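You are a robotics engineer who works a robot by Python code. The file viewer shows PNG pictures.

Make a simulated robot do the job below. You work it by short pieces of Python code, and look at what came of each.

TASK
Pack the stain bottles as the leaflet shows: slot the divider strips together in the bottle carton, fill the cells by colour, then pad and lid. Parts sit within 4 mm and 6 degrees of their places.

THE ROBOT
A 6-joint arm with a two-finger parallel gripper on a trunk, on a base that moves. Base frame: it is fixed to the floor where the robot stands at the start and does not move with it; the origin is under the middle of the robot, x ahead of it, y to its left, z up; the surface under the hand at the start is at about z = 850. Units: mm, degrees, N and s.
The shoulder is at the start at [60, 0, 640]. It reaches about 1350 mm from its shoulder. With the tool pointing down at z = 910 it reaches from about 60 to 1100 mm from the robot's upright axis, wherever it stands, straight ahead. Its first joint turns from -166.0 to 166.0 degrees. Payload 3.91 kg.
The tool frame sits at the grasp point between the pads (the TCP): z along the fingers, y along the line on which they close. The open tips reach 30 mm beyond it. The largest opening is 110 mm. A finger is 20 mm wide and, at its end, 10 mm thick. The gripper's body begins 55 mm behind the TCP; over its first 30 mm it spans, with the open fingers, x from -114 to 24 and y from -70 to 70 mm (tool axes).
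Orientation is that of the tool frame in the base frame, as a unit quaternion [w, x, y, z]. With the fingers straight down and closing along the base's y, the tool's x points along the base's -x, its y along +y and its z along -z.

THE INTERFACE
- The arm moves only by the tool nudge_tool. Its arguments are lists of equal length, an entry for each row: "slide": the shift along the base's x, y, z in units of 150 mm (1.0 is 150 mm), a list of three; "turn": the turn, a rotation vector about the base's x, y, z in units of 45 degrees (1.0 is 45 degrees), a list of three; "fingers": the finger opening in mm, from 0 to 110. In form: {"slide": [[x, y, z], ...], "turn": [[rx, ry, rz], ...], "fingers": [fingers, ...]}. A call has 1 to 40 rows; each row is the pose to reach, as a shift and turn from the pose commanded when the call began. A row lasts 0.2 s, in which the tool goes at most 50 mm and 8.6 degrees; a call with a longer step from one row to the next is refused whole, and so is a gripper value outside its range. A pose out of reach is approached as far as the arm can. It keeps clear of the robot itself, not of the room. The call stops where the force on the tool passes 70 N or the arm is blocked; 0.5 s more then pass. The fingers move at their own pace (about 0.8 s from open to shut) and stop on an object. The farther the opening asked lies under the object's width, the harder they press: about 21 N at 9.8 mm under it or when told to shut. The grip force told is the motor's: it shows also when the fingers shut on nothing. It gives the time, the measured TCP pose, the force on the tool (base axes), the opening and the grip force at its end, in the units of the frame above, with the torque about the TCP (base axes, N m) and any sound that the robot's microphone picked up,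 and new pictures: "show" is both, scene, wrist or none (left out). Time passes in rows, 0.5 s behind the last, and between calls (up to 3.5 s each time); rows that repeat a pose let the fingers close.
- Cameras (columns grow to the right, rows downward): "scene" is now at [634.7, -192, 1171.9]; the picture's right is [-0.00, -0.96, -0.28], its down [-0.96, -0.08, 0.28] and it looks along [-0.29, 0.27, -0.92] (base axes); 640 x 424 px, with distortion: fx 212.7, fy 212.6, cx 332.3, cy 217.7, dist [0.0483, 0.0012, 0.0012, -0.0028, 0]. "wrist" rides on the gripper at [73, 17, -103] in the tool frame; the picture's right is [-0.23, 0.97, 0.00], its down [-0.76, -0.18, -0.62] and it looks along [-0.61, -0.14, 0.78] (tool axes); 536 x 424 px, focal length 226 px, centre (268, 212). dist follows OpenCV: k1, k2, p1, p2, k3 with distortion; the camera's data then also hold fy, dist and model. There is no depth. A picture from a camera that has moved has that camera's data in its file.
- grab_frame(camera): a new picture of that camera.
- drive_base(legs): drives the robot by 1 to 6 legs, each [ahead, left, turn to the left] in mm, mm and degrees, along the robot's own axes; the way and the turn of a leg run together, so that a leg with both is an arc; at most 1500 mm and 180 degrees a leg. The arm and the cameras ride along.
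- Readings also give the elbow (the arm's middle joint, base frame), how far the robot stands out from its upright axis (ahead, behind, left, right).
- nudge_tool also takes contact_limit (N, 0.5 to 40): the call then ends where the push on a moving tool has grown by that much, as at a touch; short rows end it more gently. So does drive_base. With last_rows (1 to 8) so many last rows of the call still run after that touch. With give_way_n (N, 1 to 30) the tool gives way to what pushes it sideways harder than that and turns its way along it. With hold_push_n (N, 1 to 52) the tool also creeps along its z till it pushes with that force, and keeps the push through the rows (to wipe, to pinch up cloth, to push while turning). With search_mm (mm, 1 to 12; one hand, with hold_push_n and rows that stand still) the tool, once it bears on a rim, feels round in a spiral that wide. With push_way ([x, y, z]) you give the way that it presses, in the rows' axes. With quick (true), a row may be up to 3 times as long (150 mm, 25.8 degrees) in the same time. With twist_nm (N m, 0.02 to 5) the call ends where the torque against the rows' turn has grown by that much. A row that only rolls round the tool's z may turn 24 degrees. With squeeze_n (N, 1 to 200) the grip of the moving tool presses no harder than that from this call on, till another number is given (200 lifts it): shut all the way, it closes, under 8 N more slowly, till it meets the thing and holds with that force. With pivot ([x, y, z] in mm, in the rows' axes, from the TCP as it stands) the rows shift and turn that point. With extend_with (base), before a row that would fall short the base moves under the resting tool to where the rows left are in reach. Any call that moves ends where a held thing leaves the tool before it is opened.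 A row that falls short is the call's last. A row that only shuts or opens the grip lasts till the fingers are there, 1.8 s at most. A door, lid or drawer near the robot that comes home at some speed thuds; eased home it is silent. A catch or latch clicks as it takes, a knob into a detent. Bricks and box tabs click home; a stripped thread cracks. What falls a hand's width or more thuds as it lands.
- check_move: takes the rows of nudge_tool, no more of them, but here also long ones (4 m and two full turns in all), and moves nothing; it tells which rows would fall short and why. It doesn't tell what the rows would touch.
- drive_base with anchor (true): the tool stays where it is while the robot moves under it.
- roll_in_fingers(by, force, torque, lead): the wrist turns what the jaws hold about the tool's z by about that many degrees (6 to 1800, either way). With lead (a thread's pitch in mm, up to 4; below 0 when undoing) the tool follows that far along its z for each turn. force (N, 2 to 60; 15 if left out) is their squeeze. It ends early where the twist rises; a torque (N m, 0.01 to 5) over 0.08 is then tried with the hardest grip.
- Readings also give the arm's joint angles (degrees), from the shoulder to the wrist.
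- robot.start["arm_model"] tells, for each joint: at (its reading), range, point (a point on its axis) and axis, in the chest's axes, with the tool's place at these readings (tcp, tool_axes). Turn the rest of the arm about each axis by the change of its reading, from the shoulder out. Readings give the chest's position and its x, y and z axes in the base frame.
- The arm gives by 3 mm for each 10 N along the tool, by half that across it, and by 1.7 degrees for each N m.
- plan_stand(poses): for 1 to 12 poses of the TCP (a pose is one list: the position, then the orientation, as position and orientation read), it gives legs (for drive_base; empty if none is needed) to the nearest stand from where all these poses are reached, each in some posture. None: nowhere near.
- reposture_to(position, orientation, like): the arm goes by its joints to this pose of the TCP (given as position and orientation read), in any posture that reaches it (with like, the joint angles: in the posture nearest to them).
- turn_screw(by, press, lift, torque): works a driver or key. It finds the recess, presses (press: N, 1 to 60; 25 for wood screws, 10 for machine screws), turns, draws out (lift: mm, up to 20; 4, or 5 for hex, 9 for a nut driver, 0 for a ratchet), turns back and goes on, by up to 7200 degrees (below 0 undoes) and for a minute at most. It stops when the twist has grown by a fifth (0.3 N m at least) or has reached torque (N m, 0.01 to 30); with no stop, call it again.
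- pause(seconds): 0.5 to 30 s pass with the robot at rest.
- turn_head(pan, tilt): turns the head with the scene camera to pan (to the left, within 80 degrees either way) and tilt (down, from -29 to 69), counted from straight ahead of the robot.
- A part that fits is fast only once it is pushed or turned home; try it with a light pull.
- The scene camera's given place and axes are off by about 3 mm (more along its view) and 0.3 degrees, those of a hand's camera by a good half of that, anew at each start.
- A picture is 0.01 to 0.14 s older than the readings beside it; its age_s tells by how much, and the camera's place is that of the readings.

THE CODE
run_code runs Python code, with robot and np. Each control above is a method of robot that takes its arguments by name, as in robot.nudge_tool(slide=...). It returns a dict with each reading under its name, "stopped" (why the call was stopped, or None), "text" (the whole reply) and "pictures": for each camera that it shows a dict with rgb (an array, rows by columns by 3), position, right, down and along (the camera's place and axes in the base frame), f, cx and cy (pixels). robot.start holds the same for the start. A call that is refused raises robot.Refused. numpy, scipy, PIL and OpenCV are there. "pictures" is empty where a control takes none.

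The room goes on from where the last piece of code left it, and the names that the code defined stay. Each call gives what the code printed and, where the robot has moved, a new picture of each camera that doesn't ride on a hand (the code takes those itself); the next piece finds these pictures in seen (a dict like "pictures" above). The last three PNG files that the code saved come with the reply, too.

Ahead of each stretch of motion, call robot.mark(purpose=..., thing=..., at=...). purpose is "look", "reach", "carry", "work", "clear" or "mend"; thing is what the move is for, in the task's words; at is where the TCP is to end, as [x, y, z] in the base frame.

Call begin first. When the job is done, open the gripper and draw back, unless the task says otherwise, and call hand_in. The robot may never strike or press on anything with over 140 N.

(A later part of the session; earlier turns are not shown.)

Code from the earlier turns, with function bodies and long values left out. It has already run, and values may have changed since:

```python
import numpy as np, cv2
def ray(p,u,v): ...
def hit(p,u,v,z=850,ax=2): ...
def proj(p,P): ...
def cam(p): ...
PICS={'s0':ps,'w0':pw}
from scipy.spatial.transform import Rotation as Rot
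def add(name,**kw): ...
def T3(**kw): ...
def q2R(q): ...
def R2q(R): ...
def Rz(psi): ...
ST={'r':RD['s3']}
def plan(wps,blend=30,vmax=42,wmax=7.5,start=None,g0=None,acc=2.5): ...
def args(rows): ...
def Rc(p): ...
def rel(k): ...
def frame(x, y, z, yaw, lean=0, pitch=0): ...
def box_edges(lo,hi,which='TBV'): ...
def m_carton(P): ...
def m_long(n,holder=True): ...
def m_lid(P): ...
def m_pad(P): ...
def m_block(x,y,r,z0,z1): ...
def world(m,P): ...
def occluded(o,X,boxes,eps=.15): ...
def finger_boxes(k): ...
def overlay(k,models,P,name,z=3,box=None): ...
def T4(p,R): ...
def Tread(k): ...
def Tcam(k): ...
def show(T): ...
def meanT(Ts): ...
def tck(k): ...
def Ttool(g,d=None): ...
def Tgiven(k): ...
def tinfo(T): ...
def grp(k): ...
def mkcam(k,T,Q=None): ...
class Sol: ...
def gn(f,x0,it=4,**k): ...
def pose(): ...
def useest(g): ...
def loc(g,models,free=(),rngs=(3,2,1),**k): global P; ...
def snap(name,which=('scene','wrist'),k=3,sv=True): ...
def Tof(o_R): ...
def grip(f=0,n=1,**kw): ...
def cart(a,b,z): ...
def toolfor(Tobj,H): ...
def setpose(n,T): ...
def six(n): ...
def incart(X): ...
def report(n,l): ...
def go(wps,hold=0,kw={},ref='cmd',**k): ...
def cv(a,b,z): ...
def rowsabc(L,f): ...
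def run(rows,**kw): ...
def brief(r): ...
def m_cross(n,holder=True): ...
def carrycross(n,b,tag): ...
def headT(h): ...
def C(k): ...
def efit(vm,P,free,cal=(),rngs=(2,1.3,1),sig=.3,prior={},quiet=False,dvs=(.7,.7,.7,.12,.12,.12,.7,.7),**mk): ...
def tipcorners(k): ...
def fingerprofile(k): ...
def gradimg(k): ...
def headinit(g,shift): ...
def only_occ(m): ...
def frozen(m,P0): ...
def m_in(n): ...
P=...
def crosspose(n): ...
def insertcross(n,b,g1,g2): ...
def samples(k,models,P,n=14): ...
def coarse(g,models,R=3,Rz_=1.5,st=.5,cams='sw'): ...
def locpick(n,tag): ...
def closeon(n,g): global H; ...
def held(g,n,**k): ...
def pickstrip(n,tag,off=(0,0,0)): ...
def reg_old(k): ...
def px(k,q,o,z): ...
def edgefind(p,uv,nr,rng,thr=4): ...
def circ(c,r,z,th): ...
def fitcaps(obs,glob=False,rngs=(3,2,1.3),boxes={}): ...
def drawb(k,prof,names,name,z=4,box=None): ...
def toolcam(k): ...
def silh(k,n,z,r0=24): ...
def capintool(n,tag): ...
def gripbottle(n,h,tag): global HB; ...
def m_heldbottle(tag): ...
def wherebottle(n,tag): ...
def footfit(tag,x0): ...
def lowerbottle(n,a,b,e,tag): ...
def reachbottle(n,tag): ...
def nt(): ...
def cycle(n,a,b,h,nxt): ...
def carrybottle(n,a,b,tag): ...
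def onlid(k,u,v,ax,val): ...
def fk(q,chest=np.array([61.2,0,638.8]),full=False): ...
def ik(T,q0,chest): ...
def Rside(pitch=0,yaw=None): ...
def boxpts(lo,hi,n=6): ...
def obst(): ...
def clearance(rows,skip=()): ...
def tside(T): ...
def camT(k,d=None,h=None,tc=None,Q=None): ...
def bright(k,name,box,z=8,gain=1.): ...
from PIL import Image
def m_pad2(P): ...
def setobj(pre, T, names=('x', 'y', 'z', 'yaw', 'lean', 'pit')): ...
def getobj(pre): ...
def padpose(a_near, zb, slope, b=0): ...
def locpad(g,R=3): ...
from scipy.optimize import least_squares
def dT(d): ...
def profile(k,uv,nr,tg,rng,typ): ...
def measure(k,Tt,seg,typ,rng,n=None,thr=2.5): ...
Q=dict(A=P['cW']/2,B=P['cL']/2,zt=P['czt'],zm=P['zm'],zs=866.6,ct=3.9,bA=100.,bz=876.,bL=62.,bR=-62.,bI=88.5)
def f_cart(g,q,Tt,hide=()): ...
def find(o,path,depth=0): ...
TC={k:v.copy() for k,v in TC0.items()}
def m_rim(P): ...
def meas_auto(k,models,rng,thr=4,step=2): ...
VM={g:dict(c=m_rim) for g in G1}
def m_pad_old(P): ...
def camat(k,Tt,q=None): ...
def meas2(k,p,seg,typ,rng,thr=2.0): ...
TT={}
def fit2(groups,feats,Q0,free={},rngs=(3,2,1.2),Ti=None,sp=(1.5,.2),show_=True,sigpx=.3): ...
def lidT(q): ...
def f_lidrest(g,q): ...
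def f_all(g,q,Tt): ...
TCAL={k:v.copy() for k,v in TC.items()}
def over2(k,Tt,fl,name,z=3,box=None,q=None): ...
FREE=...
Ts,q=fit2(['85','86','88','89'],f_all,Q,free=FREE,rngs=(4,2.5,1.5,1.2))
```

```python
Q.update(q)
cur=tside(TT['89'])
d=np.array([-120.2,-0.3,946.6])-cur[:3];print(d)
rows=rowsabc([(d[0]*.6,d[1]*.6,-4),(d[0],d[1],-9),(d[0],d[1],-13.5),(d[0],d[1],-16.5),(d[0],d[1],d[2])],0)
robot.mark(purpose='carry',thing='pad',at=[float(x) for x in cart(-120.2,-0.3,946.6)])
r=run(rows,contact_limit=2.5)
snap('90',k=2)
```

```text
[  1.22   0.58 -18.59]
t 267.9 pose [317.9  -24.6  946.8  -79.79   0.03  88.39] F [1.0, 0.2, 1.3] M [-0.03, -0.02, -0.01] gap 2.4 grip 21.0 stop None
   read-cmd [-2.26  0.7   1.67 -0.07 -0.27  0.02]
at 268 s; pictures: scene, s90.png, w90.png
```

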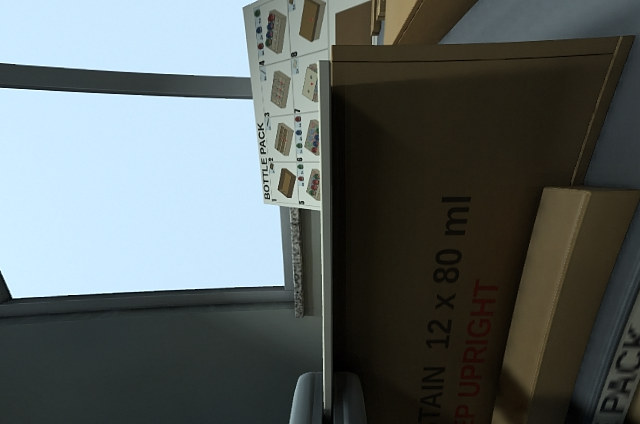

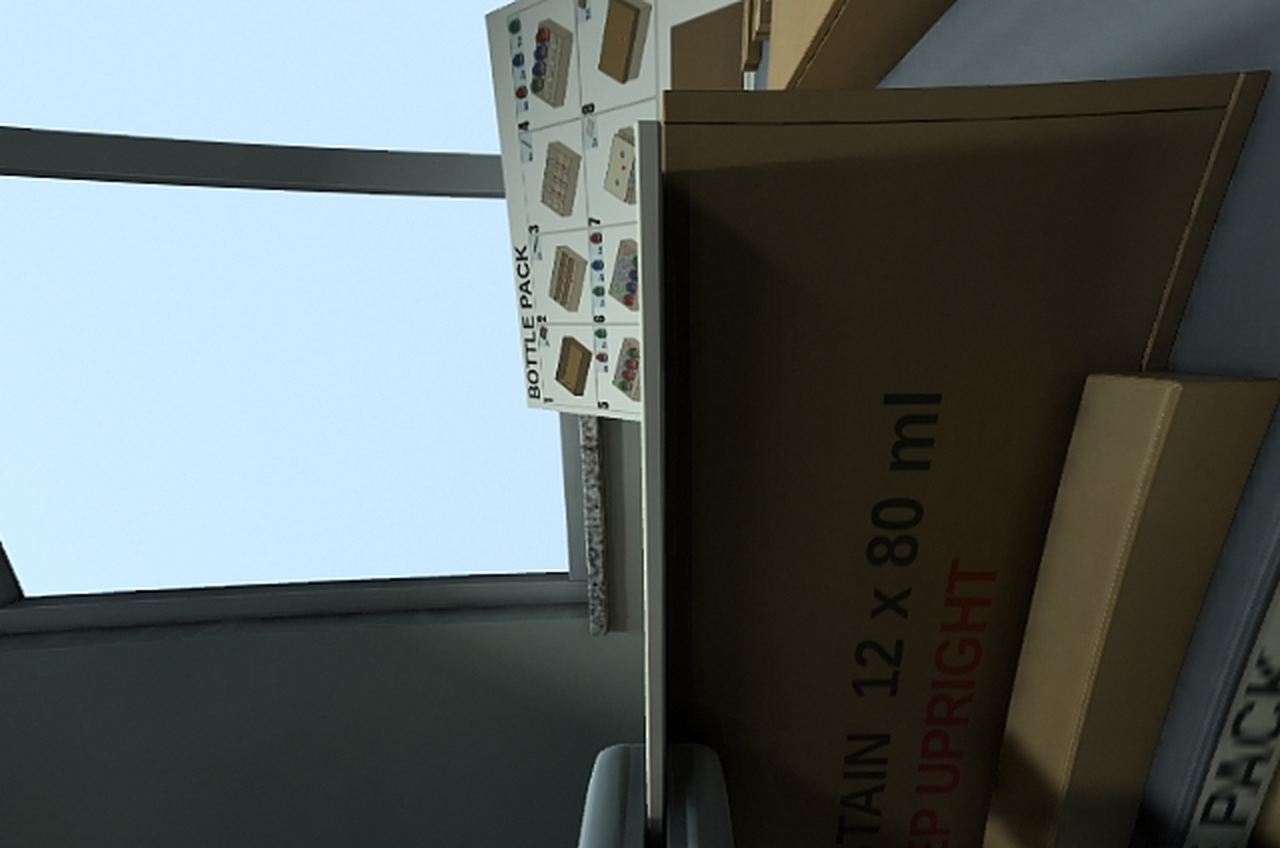

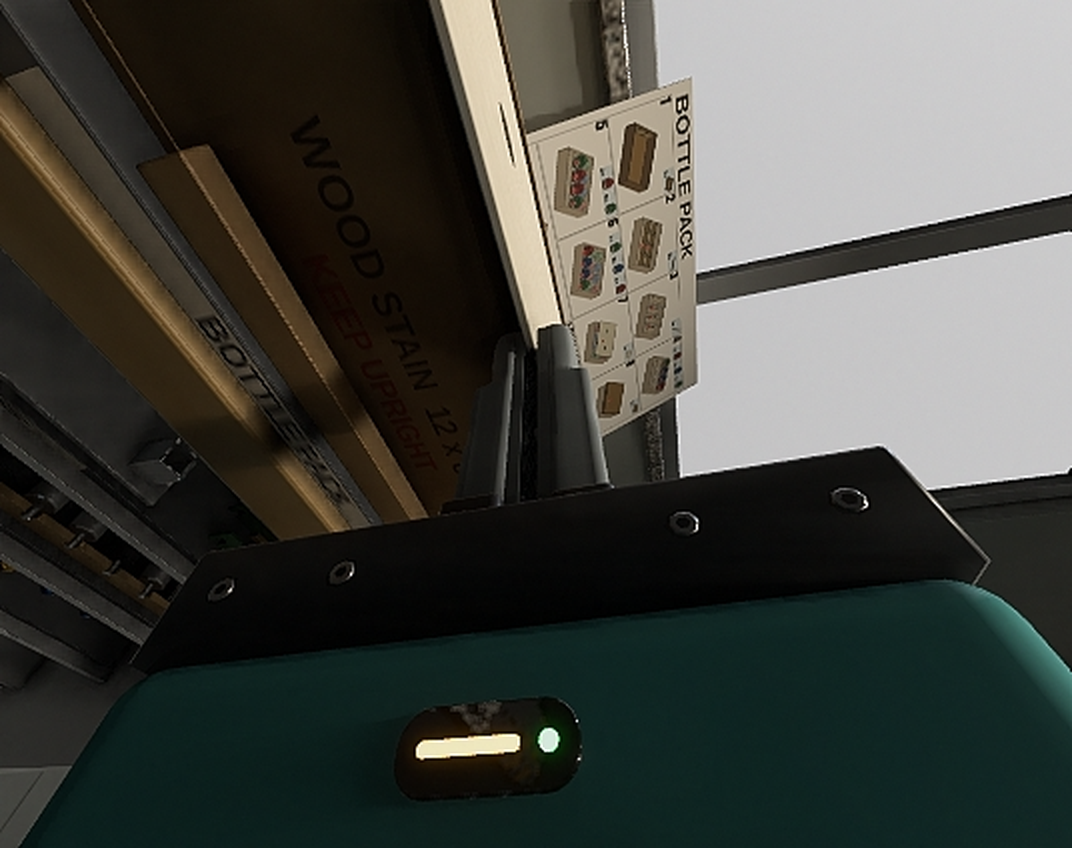

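```python
def f_low(g,q,Tt,top=None):
    A,B,zt,zm,t=q['A'],q['B'],q['zt'],q['zm'],q['ct'];c=cart;top=top or zt
    return [('corner','s',c(-A,-B,zm+1),c(-A,-B,top-2),'s'),
       ('seamV','s',c(-A,-B+t,zm+7),c(-A,-B+t,top-2),'v'),
       ('seamS','s',c(-A,-B+5,q['zs']),c(-A,-76,q['zs']),'r'),
       ('botS','s',c(-A,-B+2,zm),c(-A,-76,zm),'s'),
       ('seamW','w',c(-A,76,q['zs']),c(-A,B-3,q['zs']),'r'),
       ('botW','w',c(-A,76,zm),c(-A,B-3,zm),'s')]
def f_blk(g,q):
    c=cart;zm=q['zm']
    return [('bTs','s',c(-q['bI'],q['bR']+3,q['bz']),c(-q['bI'],10,q['bz']),'s'),('bTw','w',c(-q['bI'],-30,q['bz']),c(-q['bI'],q['bL']-3,q['bz']),'s'),
            ('bBs','s',c(-q['bA'],q['bR']+3,zm),c(-q['bA'],-10,zm),'s'),('bBw','w',c(-q['bA'],-20,zm),c(-q['bA'],q['bL']-3,zm),'s'),
            ('bRs','s',c(-q['bA'],q['bR'],zm+1),c(-q['bA'],q['bR'],q['bz']-2),'s'),('bLw','w',c(-q['bA'],q['bL'],zm+1),c(-q['bA'],q['bL'],q['bz']-2),'s')]
def f90(g,q,Tt): return f_low(g,q,Tt)+[('rimN','s',cart(-q['A'],-q['B']+.6,q['zt']),cart(-q['A'],-q['B']+6,q['zt']),'s')]
def guess(g,g0): TT[g]=T4(TT[g0][:3,3]+Tread('s'+g)[:3,3]-Tread('s'+g0)[:3,3],Tread('s'+g)[:3,:3]@Tread('s'+g0)[:3,:3].T@TT[g0][:3,:3])
guess('90','89')
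Ts,q=fit2(['90'],f90,Q,rngs=(5,3,1.5,1.2))
ps,pw=camat('s90',Ts['90']),camat('w90',Ts['90'])
def hita(p,u,v,a):
    o,d=ray(p,u,v);o2=incart(o);d2=incart(o+d)-o2;return o2+d2*(a-o2[0])/d2[0]
print(hita(ps,543.5,187.5,-89),hita(pw,104,72,-89),incart(hit(pw,68,82,Q['zm'])),incart(hit(ps,636,202,Q['zm'])))
over2('s90',Ts['90'],f90('90',q,None),'a.png',3,(320,0,640,424))
over2('w90',Ts['90'],f90('90',q,None),'b.png',4,(0,0,300,270))
```

```text
s90 corner n50 0.07/0.13; s90 seamV n51 -0.03/0.13; s90 seamS n27 -0.16/0.21; s90 botS n29 0.10/0.13; w90 seamW n19 -0.06/0.10; w90 botW n17 0.06/0.07; s90 rimN n4 -0.06/0.20
90 true [-120.87    0.46  946.75   -0.07    1.53    0.04] read [-121.6     1.34  946.8    -0.11    1.61    0.03] sd(tool) [0.17 0.24 0.25 0.17 0.11 0.08]

[-89.   -80.18 875.42] [-89.    79.06 875.73] [-100.18   79.22  862.67] [-100.67  -77.38  862.67]
at 268 s; pictures: a.png, b.png
```

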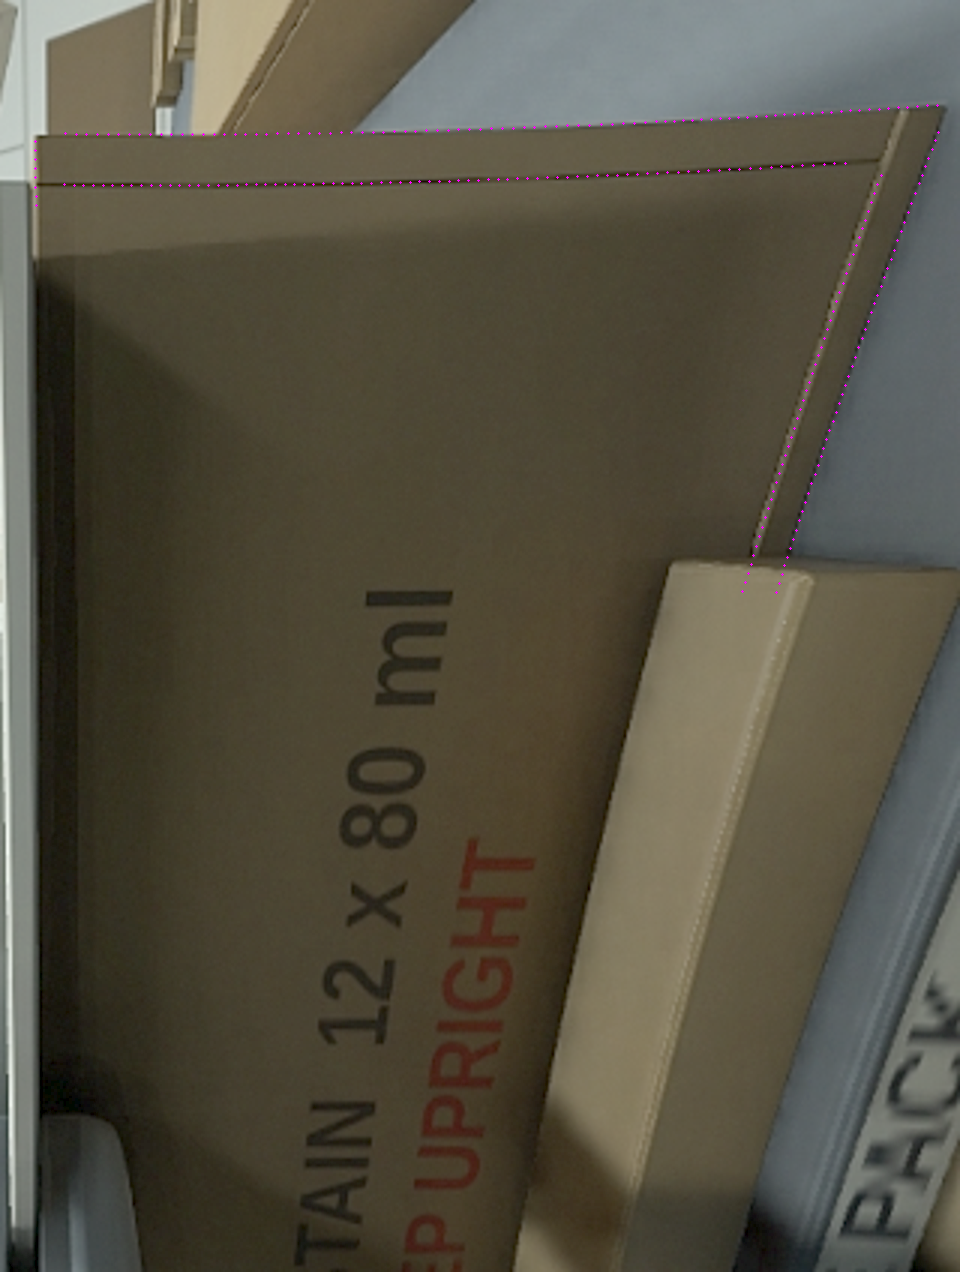

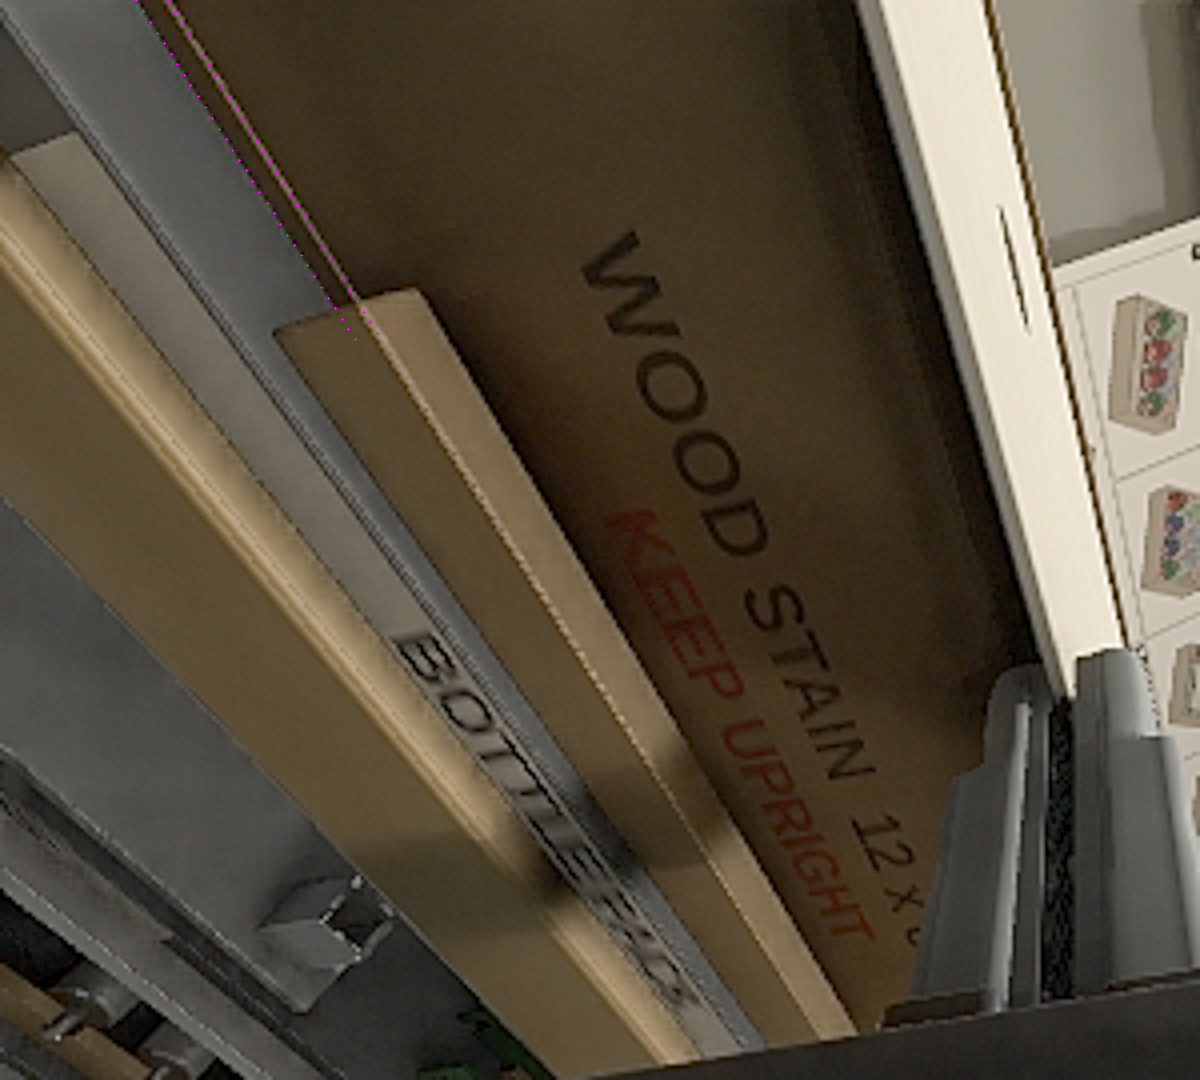

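```python
Q.update(bI=89.,bA=100.3,bz=875.6,bR=-79.5,bL=79.3)
def tip_pose(a,b,z,th,g):
    R=Rside(th);return cart(a,b,z)-R.apply([0,g/2,29.35]),R
off=ST['cmd'][0]-TT['90'][:3,3];print('cmd-true',off)
p1,R1=tip_pose(-111,0.8,962,7,46);p2,R2=tip_pose(-112,0.8,945.9,14,50)
rows=plan([(p1+off,R1,46),(p2+off,R2,50)],start=ST['cmd'],g0=16,blend=10,vmax=22,wmax=4.2,acc=2)
rows=np.r_[[[0,0,0,0,0,0,16]],rows,rows[-1:]]
print(np.round(rows,1));print(clearance(rows,skip=('pad',)))
print(robot.check_move(**args(rows))['text'])
for r_ in rows:
    R=Rot.from_rotvec(r_[3:6],degrees=True)*ST['cmd'][1];p=ST['cmd'][0]+r_[:3]-off
    print(incart(p+R.apply([0,r_[6]/2,29.35])),incart(p+R.apply([0,-r_[6]/2,29.35])))
robot.mark(purpose='work',thing='pad',at=[float(x) for x in p2])
run(rows)
snap('91',k=2)
```

```text
cmd-true [ 1.38  0.03 -1.61]
[[  0.    0.    0.    0.    0.    0.   16. ]
 [ -4.3  -0.7  -0.8  -0.2   1.    0.   21.9]
 [-16.8  -2.8  -3.3  -0.8   4.    0.1  39.2]
 [-23.3  -3.9  -9.9  -1.6   7.9   0.1  47.7]
 [-24.8  -4.2 -16.   -2.1  10.9   0.1  49.4]
 [-25.3  -4.3 -18.   -2.3  11.9   0.1  50. ]
 [-25.3  -4.3 -18.   -2.3  11.9   0.1  50. ]]
{'table': 37, 'mat': 30, 'carton': 2, 'lid': 52}
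every row is in reach
[-91.27   0.38 953.79] [-91.79   0.42 937.8 ]
[-95.35   0.45 955.43] [-96.44   0.5  933.55]
[-106.7     0.7   959.95] [-110.72    0.72  921.  ]
[-111.42    0.8   955.25] [-119.66    0.8   908.28]
[-111.85    0.8   948.25] [-122.96    0.8   900.09]
[-112.     0.8  945.9] [-124.1     0.8   897.39]
[-112.     0.8  945.9] [-124.1     0.8   897.39]
t 269.7 pose [293.1  -28.   929.   -79.81  -0.16  76.26] F [-0.3, -0.6, -0.2] M [0.0, 0.02, 0.01] gap 50.4 grip 0.1 stop None
   read-cmd [-1.76  1.56  1.87 -0.11 -0.29 -0.13]
at 270 s; pictures: scene, s91.png, w91.png
```

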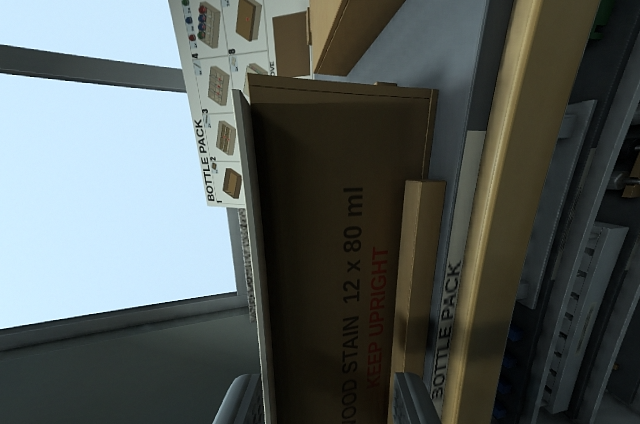

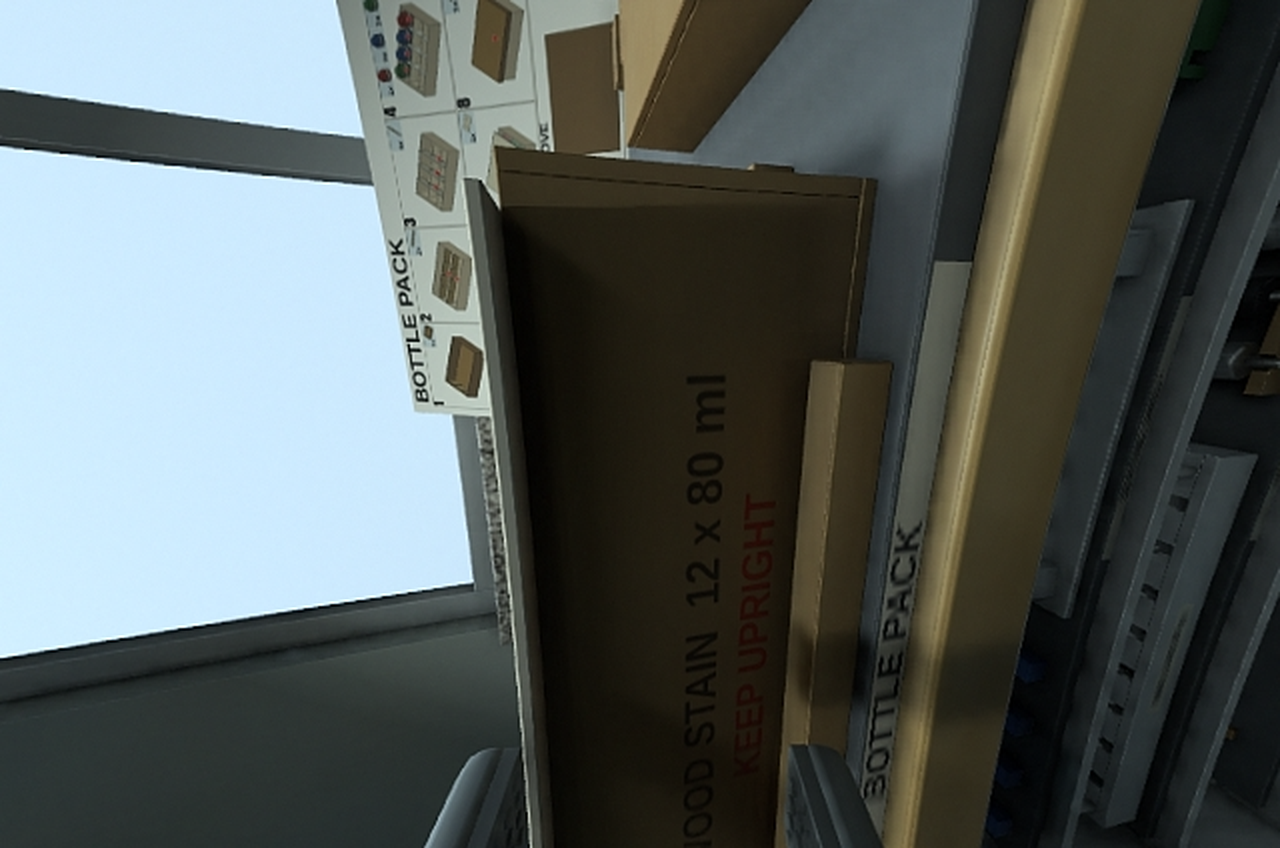

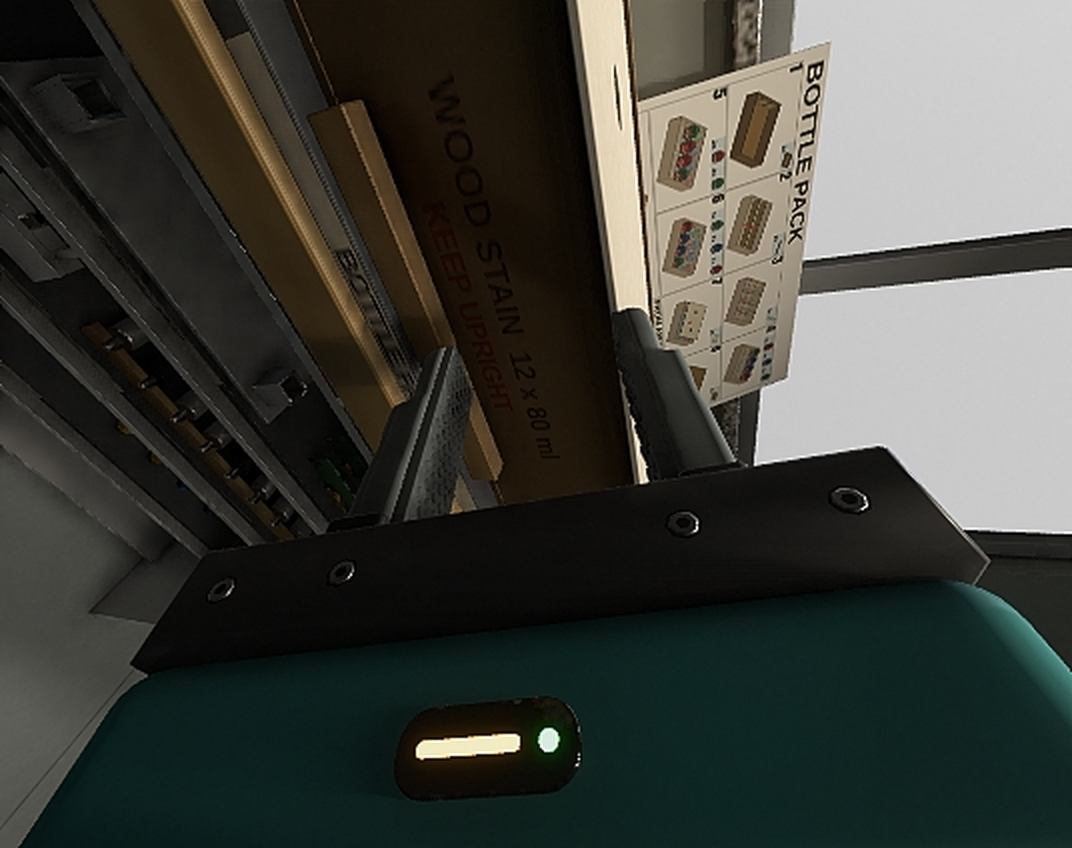

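```python
def f_low(g,q,Tt,top=None):
    A,B,zt,zm,t=q['A'],q['B'],q['zt'],q['zm'],q['ct'];c=cart;top=top or zt
    return [('corner','s',c(-A,-B,zm+1),c(-A,-B,top-2),'s'),
       ('seamV','s',c(-A,-B+t,zm+7),c(-A,-B+t,top-2),'v'),
       ('seamS','s',c(-A,-B+5,q['zs']),c(-A,-83,q['zs']),'r'),
       ('botS','s',c(-A,-B+2,zm),c(-A,-83,zm),'s'),
       ('seamW','w',c(-A,83,q['zs']),c(-A,B-3,q['zs']),'r'),
       ('botW','w',c(-A,83,zm),c(-A,B-3,zm),'s')]
def padT(q):
    F=frame(0,0,0,P['cyaw']+q['pyw'],q['psl'],q['prl']);return T4(cart(q['pa'],q['pb'],q['pzz'])+F[1]@[P['pW']/2,0,0],F[1])
def f_pad(g,q):
    T=padT(q);c=lambda *x:T[:3,:3]@np.array(x,float)+T[:3,3];w,l,t=P['pW']/2,P['pL']/2,q['pt']
    return [('pTs','s',c(-w,-l+1,0),c(-w,-60,0),'s'),('pBs','s',c(-w,-50,-t),c(-w,-5,-t),'s'),('pRs','s',c(-w,-l,-.4),c(-w,-l,-t+.4),'s'),('pRb','s',c(-w+1,-l,-t),c(-w+13,-l,-t),'s'),
            ('pTw','w',c(-w,25,0),c(-w,l-2,0),'s'),('pBw','w',c(-w,25,-t),c(-w,l-2,-t),'s')]
def fB(g,q,Tt):
    L=f_blk(g,q)
    if g=='89': return f_all(g,q,Tt)+[l for l in L if l[0] in('bTs','bTw','bBw','bLw')]
    if g in('85','86','88'): return f_all(g,q,Tt)
    L+=f90(g,q,Tt)
    if g=='91':L+=f_pad(g,q)
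    return L
Q.update(pa=-106.3,pb=1.,pzz=947.7,pyw=0.,psl=1.74,prl=0.,pt=2.5)
guess('91','90')
fit2(['91'],lambda g,q,T:f90(g,q,T)+f_blk(g,q),Q,rngs=(5,3),show_=False)
Ts,q=fit2(['85','86','88','89','90','91'],fB,Q,free=dict(FREE,bI=.5,bA=1,bz=1,bR=1,bL=1,pa=1.5,pb=1,pzz=1,pyw=.3,prl=.1,pt=.3),rngs=(2.5,1.5,1.2))
T=Ts['91'];g_=ST['r']['finger_gap']
print('upper tip',incart(T[:3,:3]@[0,g_/2,29.35]+T[:3,3]),'lower',incart(T[:3,:3]@[0,-g_/2,29.35]+T[:3,3]))
fl=fB('91',q,T)+[('tip',c,T[:3,:3]@[-10,g_/2,29.35]+T[:3,3],T[:3,:3]@[10,g_/2,29.35]+T[:3,3],'s') for c in 'sw']+[('tip',c,T[:3,:3]@[x,g_/2,10]+T[:3,3],T[:3,:3]@[x,g_/2,29.35]+T[:3,3],'s') for c in 'sw' for x in(-10,10)]
over2('s91',T,fl,'a.png',3,(200,40,480,424),q)
over2('s91',T,fl,'b.png',12,(220,344,300,424),q)
over2('w91',T,fl,'c.png',10,(270,110,360,230),q)
```

```text
s85 lR n9 0.01/0.09; s85 lbot n7 -0.13/0.08; s85 lbot2 n23 0.02/0.11; s85 ltop n2 0.12/0.05; w85 lbotw n27 0.03/0.08; s85 lseam n1 -0.04/0.00; s85 lseamT n5 -0.04/0.06; s85 lL n5 0.03/0.56; w85 lRw n5 -0.16/0.19; s85 cFR n4 0.13/0.04; s85 cRim n4 -0.07/0.52; s86 lR n16 -0.03/0.15; s86 lbot n13 -0.07/0.11; s86 lbot2 n36 0.05/0.11; s86 ltop n3 0.09/0.12; w86 lbotw n33 0.15/0.06; s86 lseam n15 0.10/0.18; s86 lseamT n9 -0.02/0.15; s86 cFR n4 -0.05/0.11; s86 cRim n3 0.35/0.14; s88 lRt n27 -0.03/0.20; s88 lF n38 0.18/0.15; s88 lLt n5 0.18/0.05; w88 lLtw n23 0.02/0.12; w88 lFw n30 -0.01/0.09; w88 lLw n9 0.01/0.12; w88 lbotw n41 -0.15/0.13; w88 lseamTw n34 0.31/0.24; s88 cFR n7 -0.17/0.09; s89 lLb n12 -0.08/0.07; s89 lF n8 -0.19/0.13; s89 corner n44 0.10/0.27; s89 rimRo n17 -0.03/0.10; s89 rimRi n14 -0.06/0.10; s89 rimF n32 0.44/0.20; s89 rimN n6 0.12/0.11; s89 seamV n44 0.06/0.14; s89 seamS n5 0.02/0.19; w89 seamW n19 -0.03/0.06; w89 botW n17 -0.10/0.06;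 w89 rimW n28 -0.12/0.13; s89 bTs n40 0.07/0.15; w89 bTw n33 -0.03/0.09; w89 bBw n33 0.22/0.25; w89 bLw n4 -0.04/0.13; s90 bTs n40 0.14/0.09; w90 bTw n33 -0.11/0.06; s90 bBs n16 -0.15/0.08; w90 bBw n32 0.24/0.28; s90 bRs n9 -0.10/0.12; w90 bLw n3 0.23/0.22; s90 corner n50 0.04/0.13; s90 seamV n50 -0.03/0.12; s90 seamS n25 0.06/0.19; s90 botS n28 0.03/0.13; w90 seamW n16 -0.02/0.05; w90 botW n16 -0.04/0.08; s90 rimN n5 -0.15/0.29; s91 bTs n29 -0.17/0.09; w91 bTw n29 -0.06/0.15; s91 bBs n25 0.17/0.14; w91 bBw n26 0.17/0.26; s91 bRs n4 0.06/0.19; w91 bLw n3 -0.13/0.11; s91 corner n36 0.01/0.26; s91 seamV n33 -0.02/0.22; s91 seamS n15 -0.05/0.09; s91 botS n16 0.01/0.14; w91 seamW n10 -0.02/0.07; w91 botW n10 -0.05/0.03; s91 rimN n4 0.05/0.12; s91 pTs n28 0.04/0.21; s91 pBs n20 -0.17/0.15; s91 pRs n2 -0.03/0.13; s91 pRb n3 0.04/0.06; w91 pTw n25 -0.02/0.09; w91 pBw n25 0.03/0.11
85 true [-241.71 -296.01  898.34    0.52   -0.08    0.25] read [-241.28 -296.34  897.4     0.7    -0.01    0.11] sd(tool) [0.6  0.45 0.63 0.14 0.11 0.08]
86 true [-178.81 -296.4   898.63    0.17    0.47    0.21] read [-179.91 -295.32  897.3     0.17    0.16    0.19] sd(tool) [0.53 0.35 0.58 0.13 0.11 0.08]
88 true [-167.06 -261.66  991.77    0.21    0.17   -0.16] read [-167.99 -260.59  990.5     0.07    0.18   -0.04] sd(tool) [0.53 0.55 0.6  0.12 0.11 0.11]
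89 true [-121.57   -0.72  965.14    0.02    1.63    0.08] read [-123.19   -0.1   965.5    -0.11    1.61    0.03] sd(tool) [0.33 0.27 0.34 0.09 0.09 0.07]
90 true [-121.06    0.62  946.82   -0.04    1.59    0.06] read [-121.6     1.34  946.8    -0.11    1.61    0.03] sd(tool) [0.35 0.34 0.37 0.16 0.11 0.09]
91 true [-145.99    0.68  928.1    -0.26   13.66   -0.2 ] read [-146.61    2.44  929.     -0.17   13.74   -0.16] sd(tool) [0.35 0.37 0.41 0.17 0.13 0.07]
zs 866.17(0.18), ct 3.91(0.05), lt 2.94(0.08), ltp 3.04(0.09), la -36.97(0.43), lb -296.27(0.27), lyw 0.03(0.10), lh 33.61(0.15), lA 92.43(0.25), lB 124.98(0.20), zm 862.53(0.18), cs0 -0.32(0.27), cs1 -0.31(0.32), cs2 0.01(0.28), cs3 0.00(0.06), cs4 0.06(0.07), cs5 0.09(0.06), cw0 0.10(0.25), cw1 -0.08(0.26), cw2 0.30(0.26), cw3 0.03(0.07), cw4 0.01(0.07), cw5 0.00(0.07), bI 89.89(0.21), bA 100.91(0.08), bz 876.35(0.25), bR -80.54(0.12), bL 79.48(0.32), pa -106.66(0.69), pb 0.67(0.27), pzz 947.70(0.19), pyw 0.08(0.28), prl 0.04(0.08), pt 2.23(0.08)
upper tip [-111.52    0.61  945.65] lower [-123.42    0.49  896.68]
at 270 s; pictures: a.png, b.png, c.png
```

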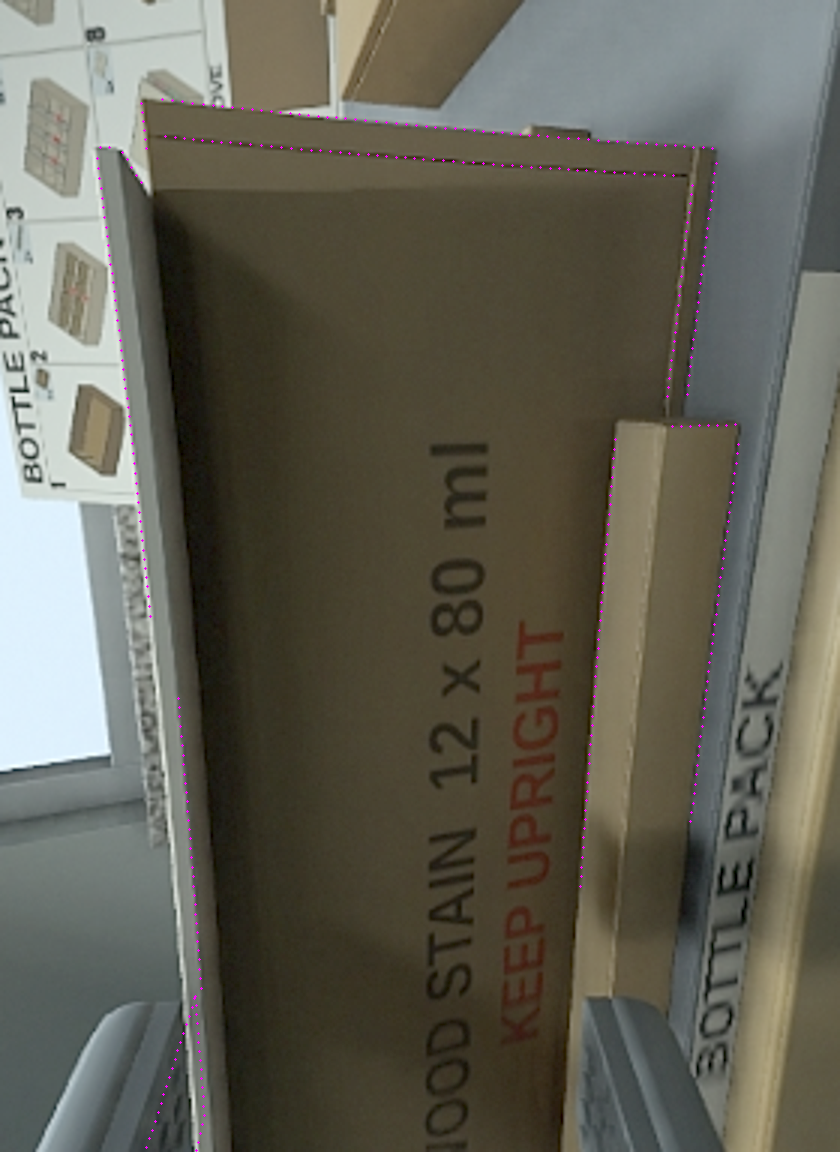

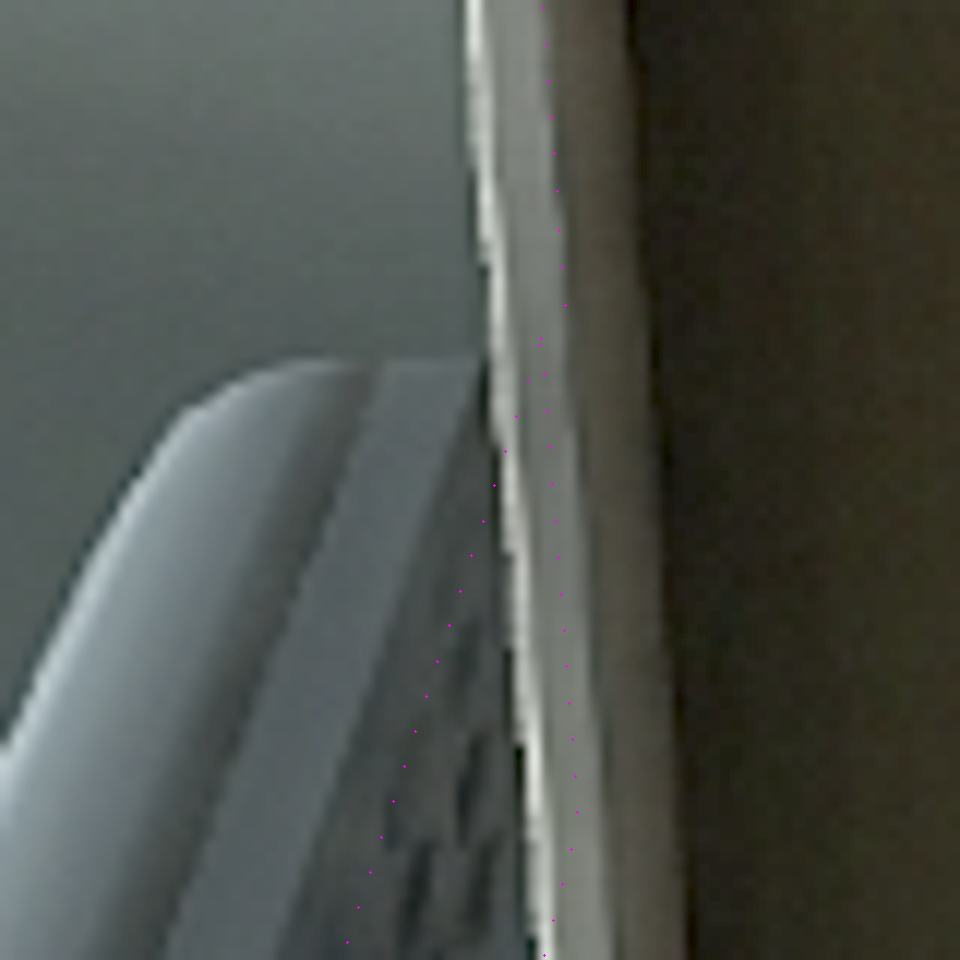

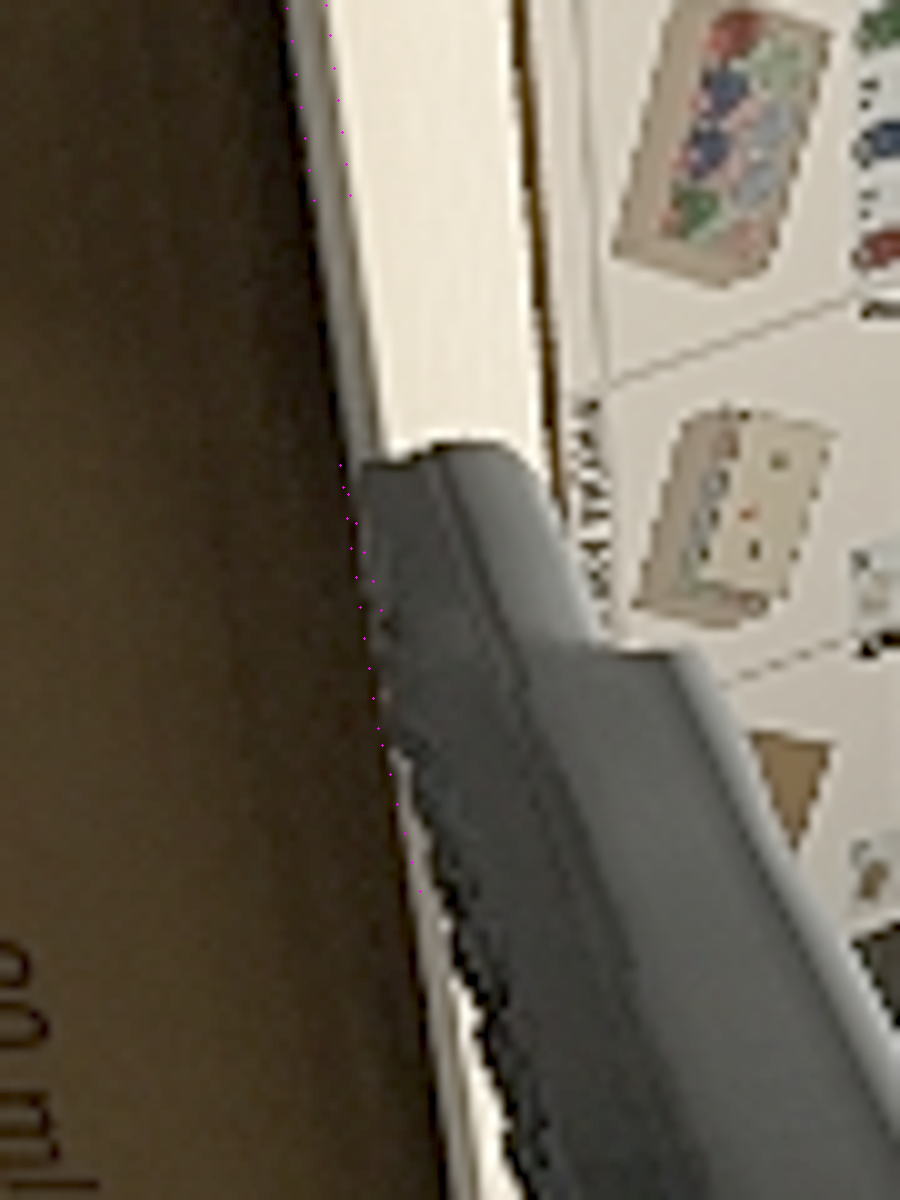

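```python
Q.update(q)
def intool(k,u,v,ax,val):
    T=TT[grp(k)];o,d=ray(camat(k,T),u,v);o=T[:3,:3].T@(o-T[:3,3]);d=T[:3,:3].T@d;return o+d*(val-o[ax])/d[ax]
im=np.hstack([bright('s91','a.png',(235,360,275,400),14),bright('s91','a.png',(380,360,420,400),14)])
im2=np.hstack([bright('s90','a.png',(305,360,345,400),14),bright('w90','a.png',(245,150,285,190),14)])
Image.fromarray(np.vstack([im,im2])).save('a.png')
im=np.hstack([bright('w91','b.png',(205,160,245,200),14),bright('w91','b.png',(295,145,335,185),14)])
Image.fromarray(im).save('b.png')
print(intool('s91',259.3,373.5,2,29.3),intool('s91',394,372.3,2,29.3))
```

```text
[-9.29 27.28 29.3 ] [ -8.96 -25.57  29.3 ]
at 270 s; pictures: a.png, b.png
```

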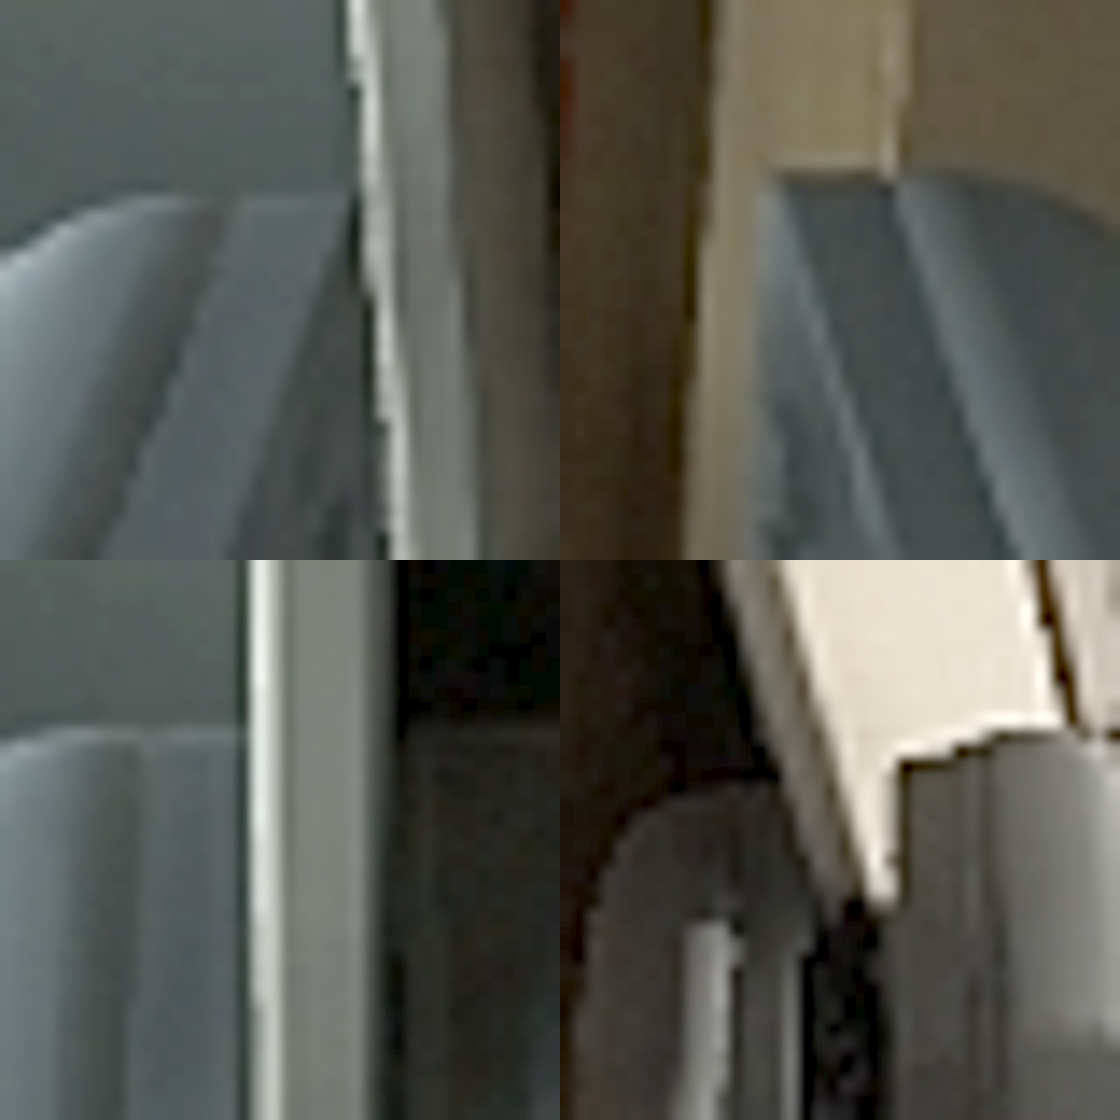

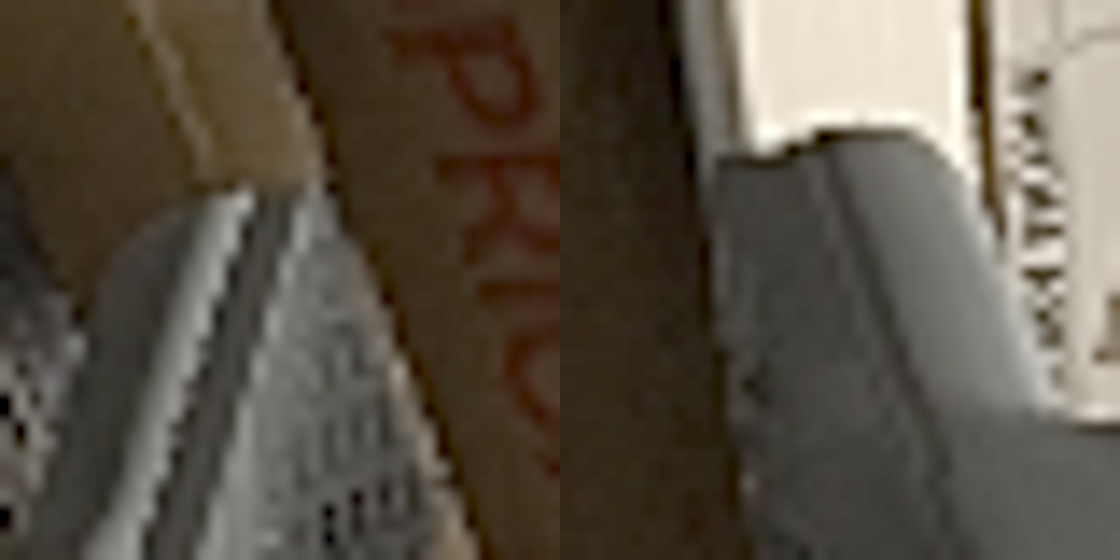

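```python
print(intool('w91',305.6,155.8,2,29.3),intool('w91',227,172.4,2,29.3))
rows=rowsabc([(3,0,-.3),(8,0,-.6),(13,0,-.7),(18,0,-.7),(23,0,-.7),(27,0,-.7),(30,0,-.7)],50)
robot.mark(purpose='work',thing='pad',at=[float(x) for x in TT['91'][:3,3]+cv(30,0,-.7)])
r=run(rows,contact_limit=3.5)
snap('92',k=2)
```

```text
[ 9.71 26.52 29.3 ] [  9.85 -25.86  29.3 ]
t 271.7 pose [316.   -25.5  926.2  -79.77  -0.1   76.33] F [-0.1, 0.3, 0.1] M [0.0, -0.04, 0.02] gap 50.7 grip 0.1 stop stopped in row 7: the force on the tool changed by as much as was asked; the commanded pose now lies on the row's line, as far along as the tool got
   read-cmd [-0.01  0.21 -0.23 -0.04 -0.35 -0.09]
at 272 s; pictures: scene, s92.png, w92.png
```

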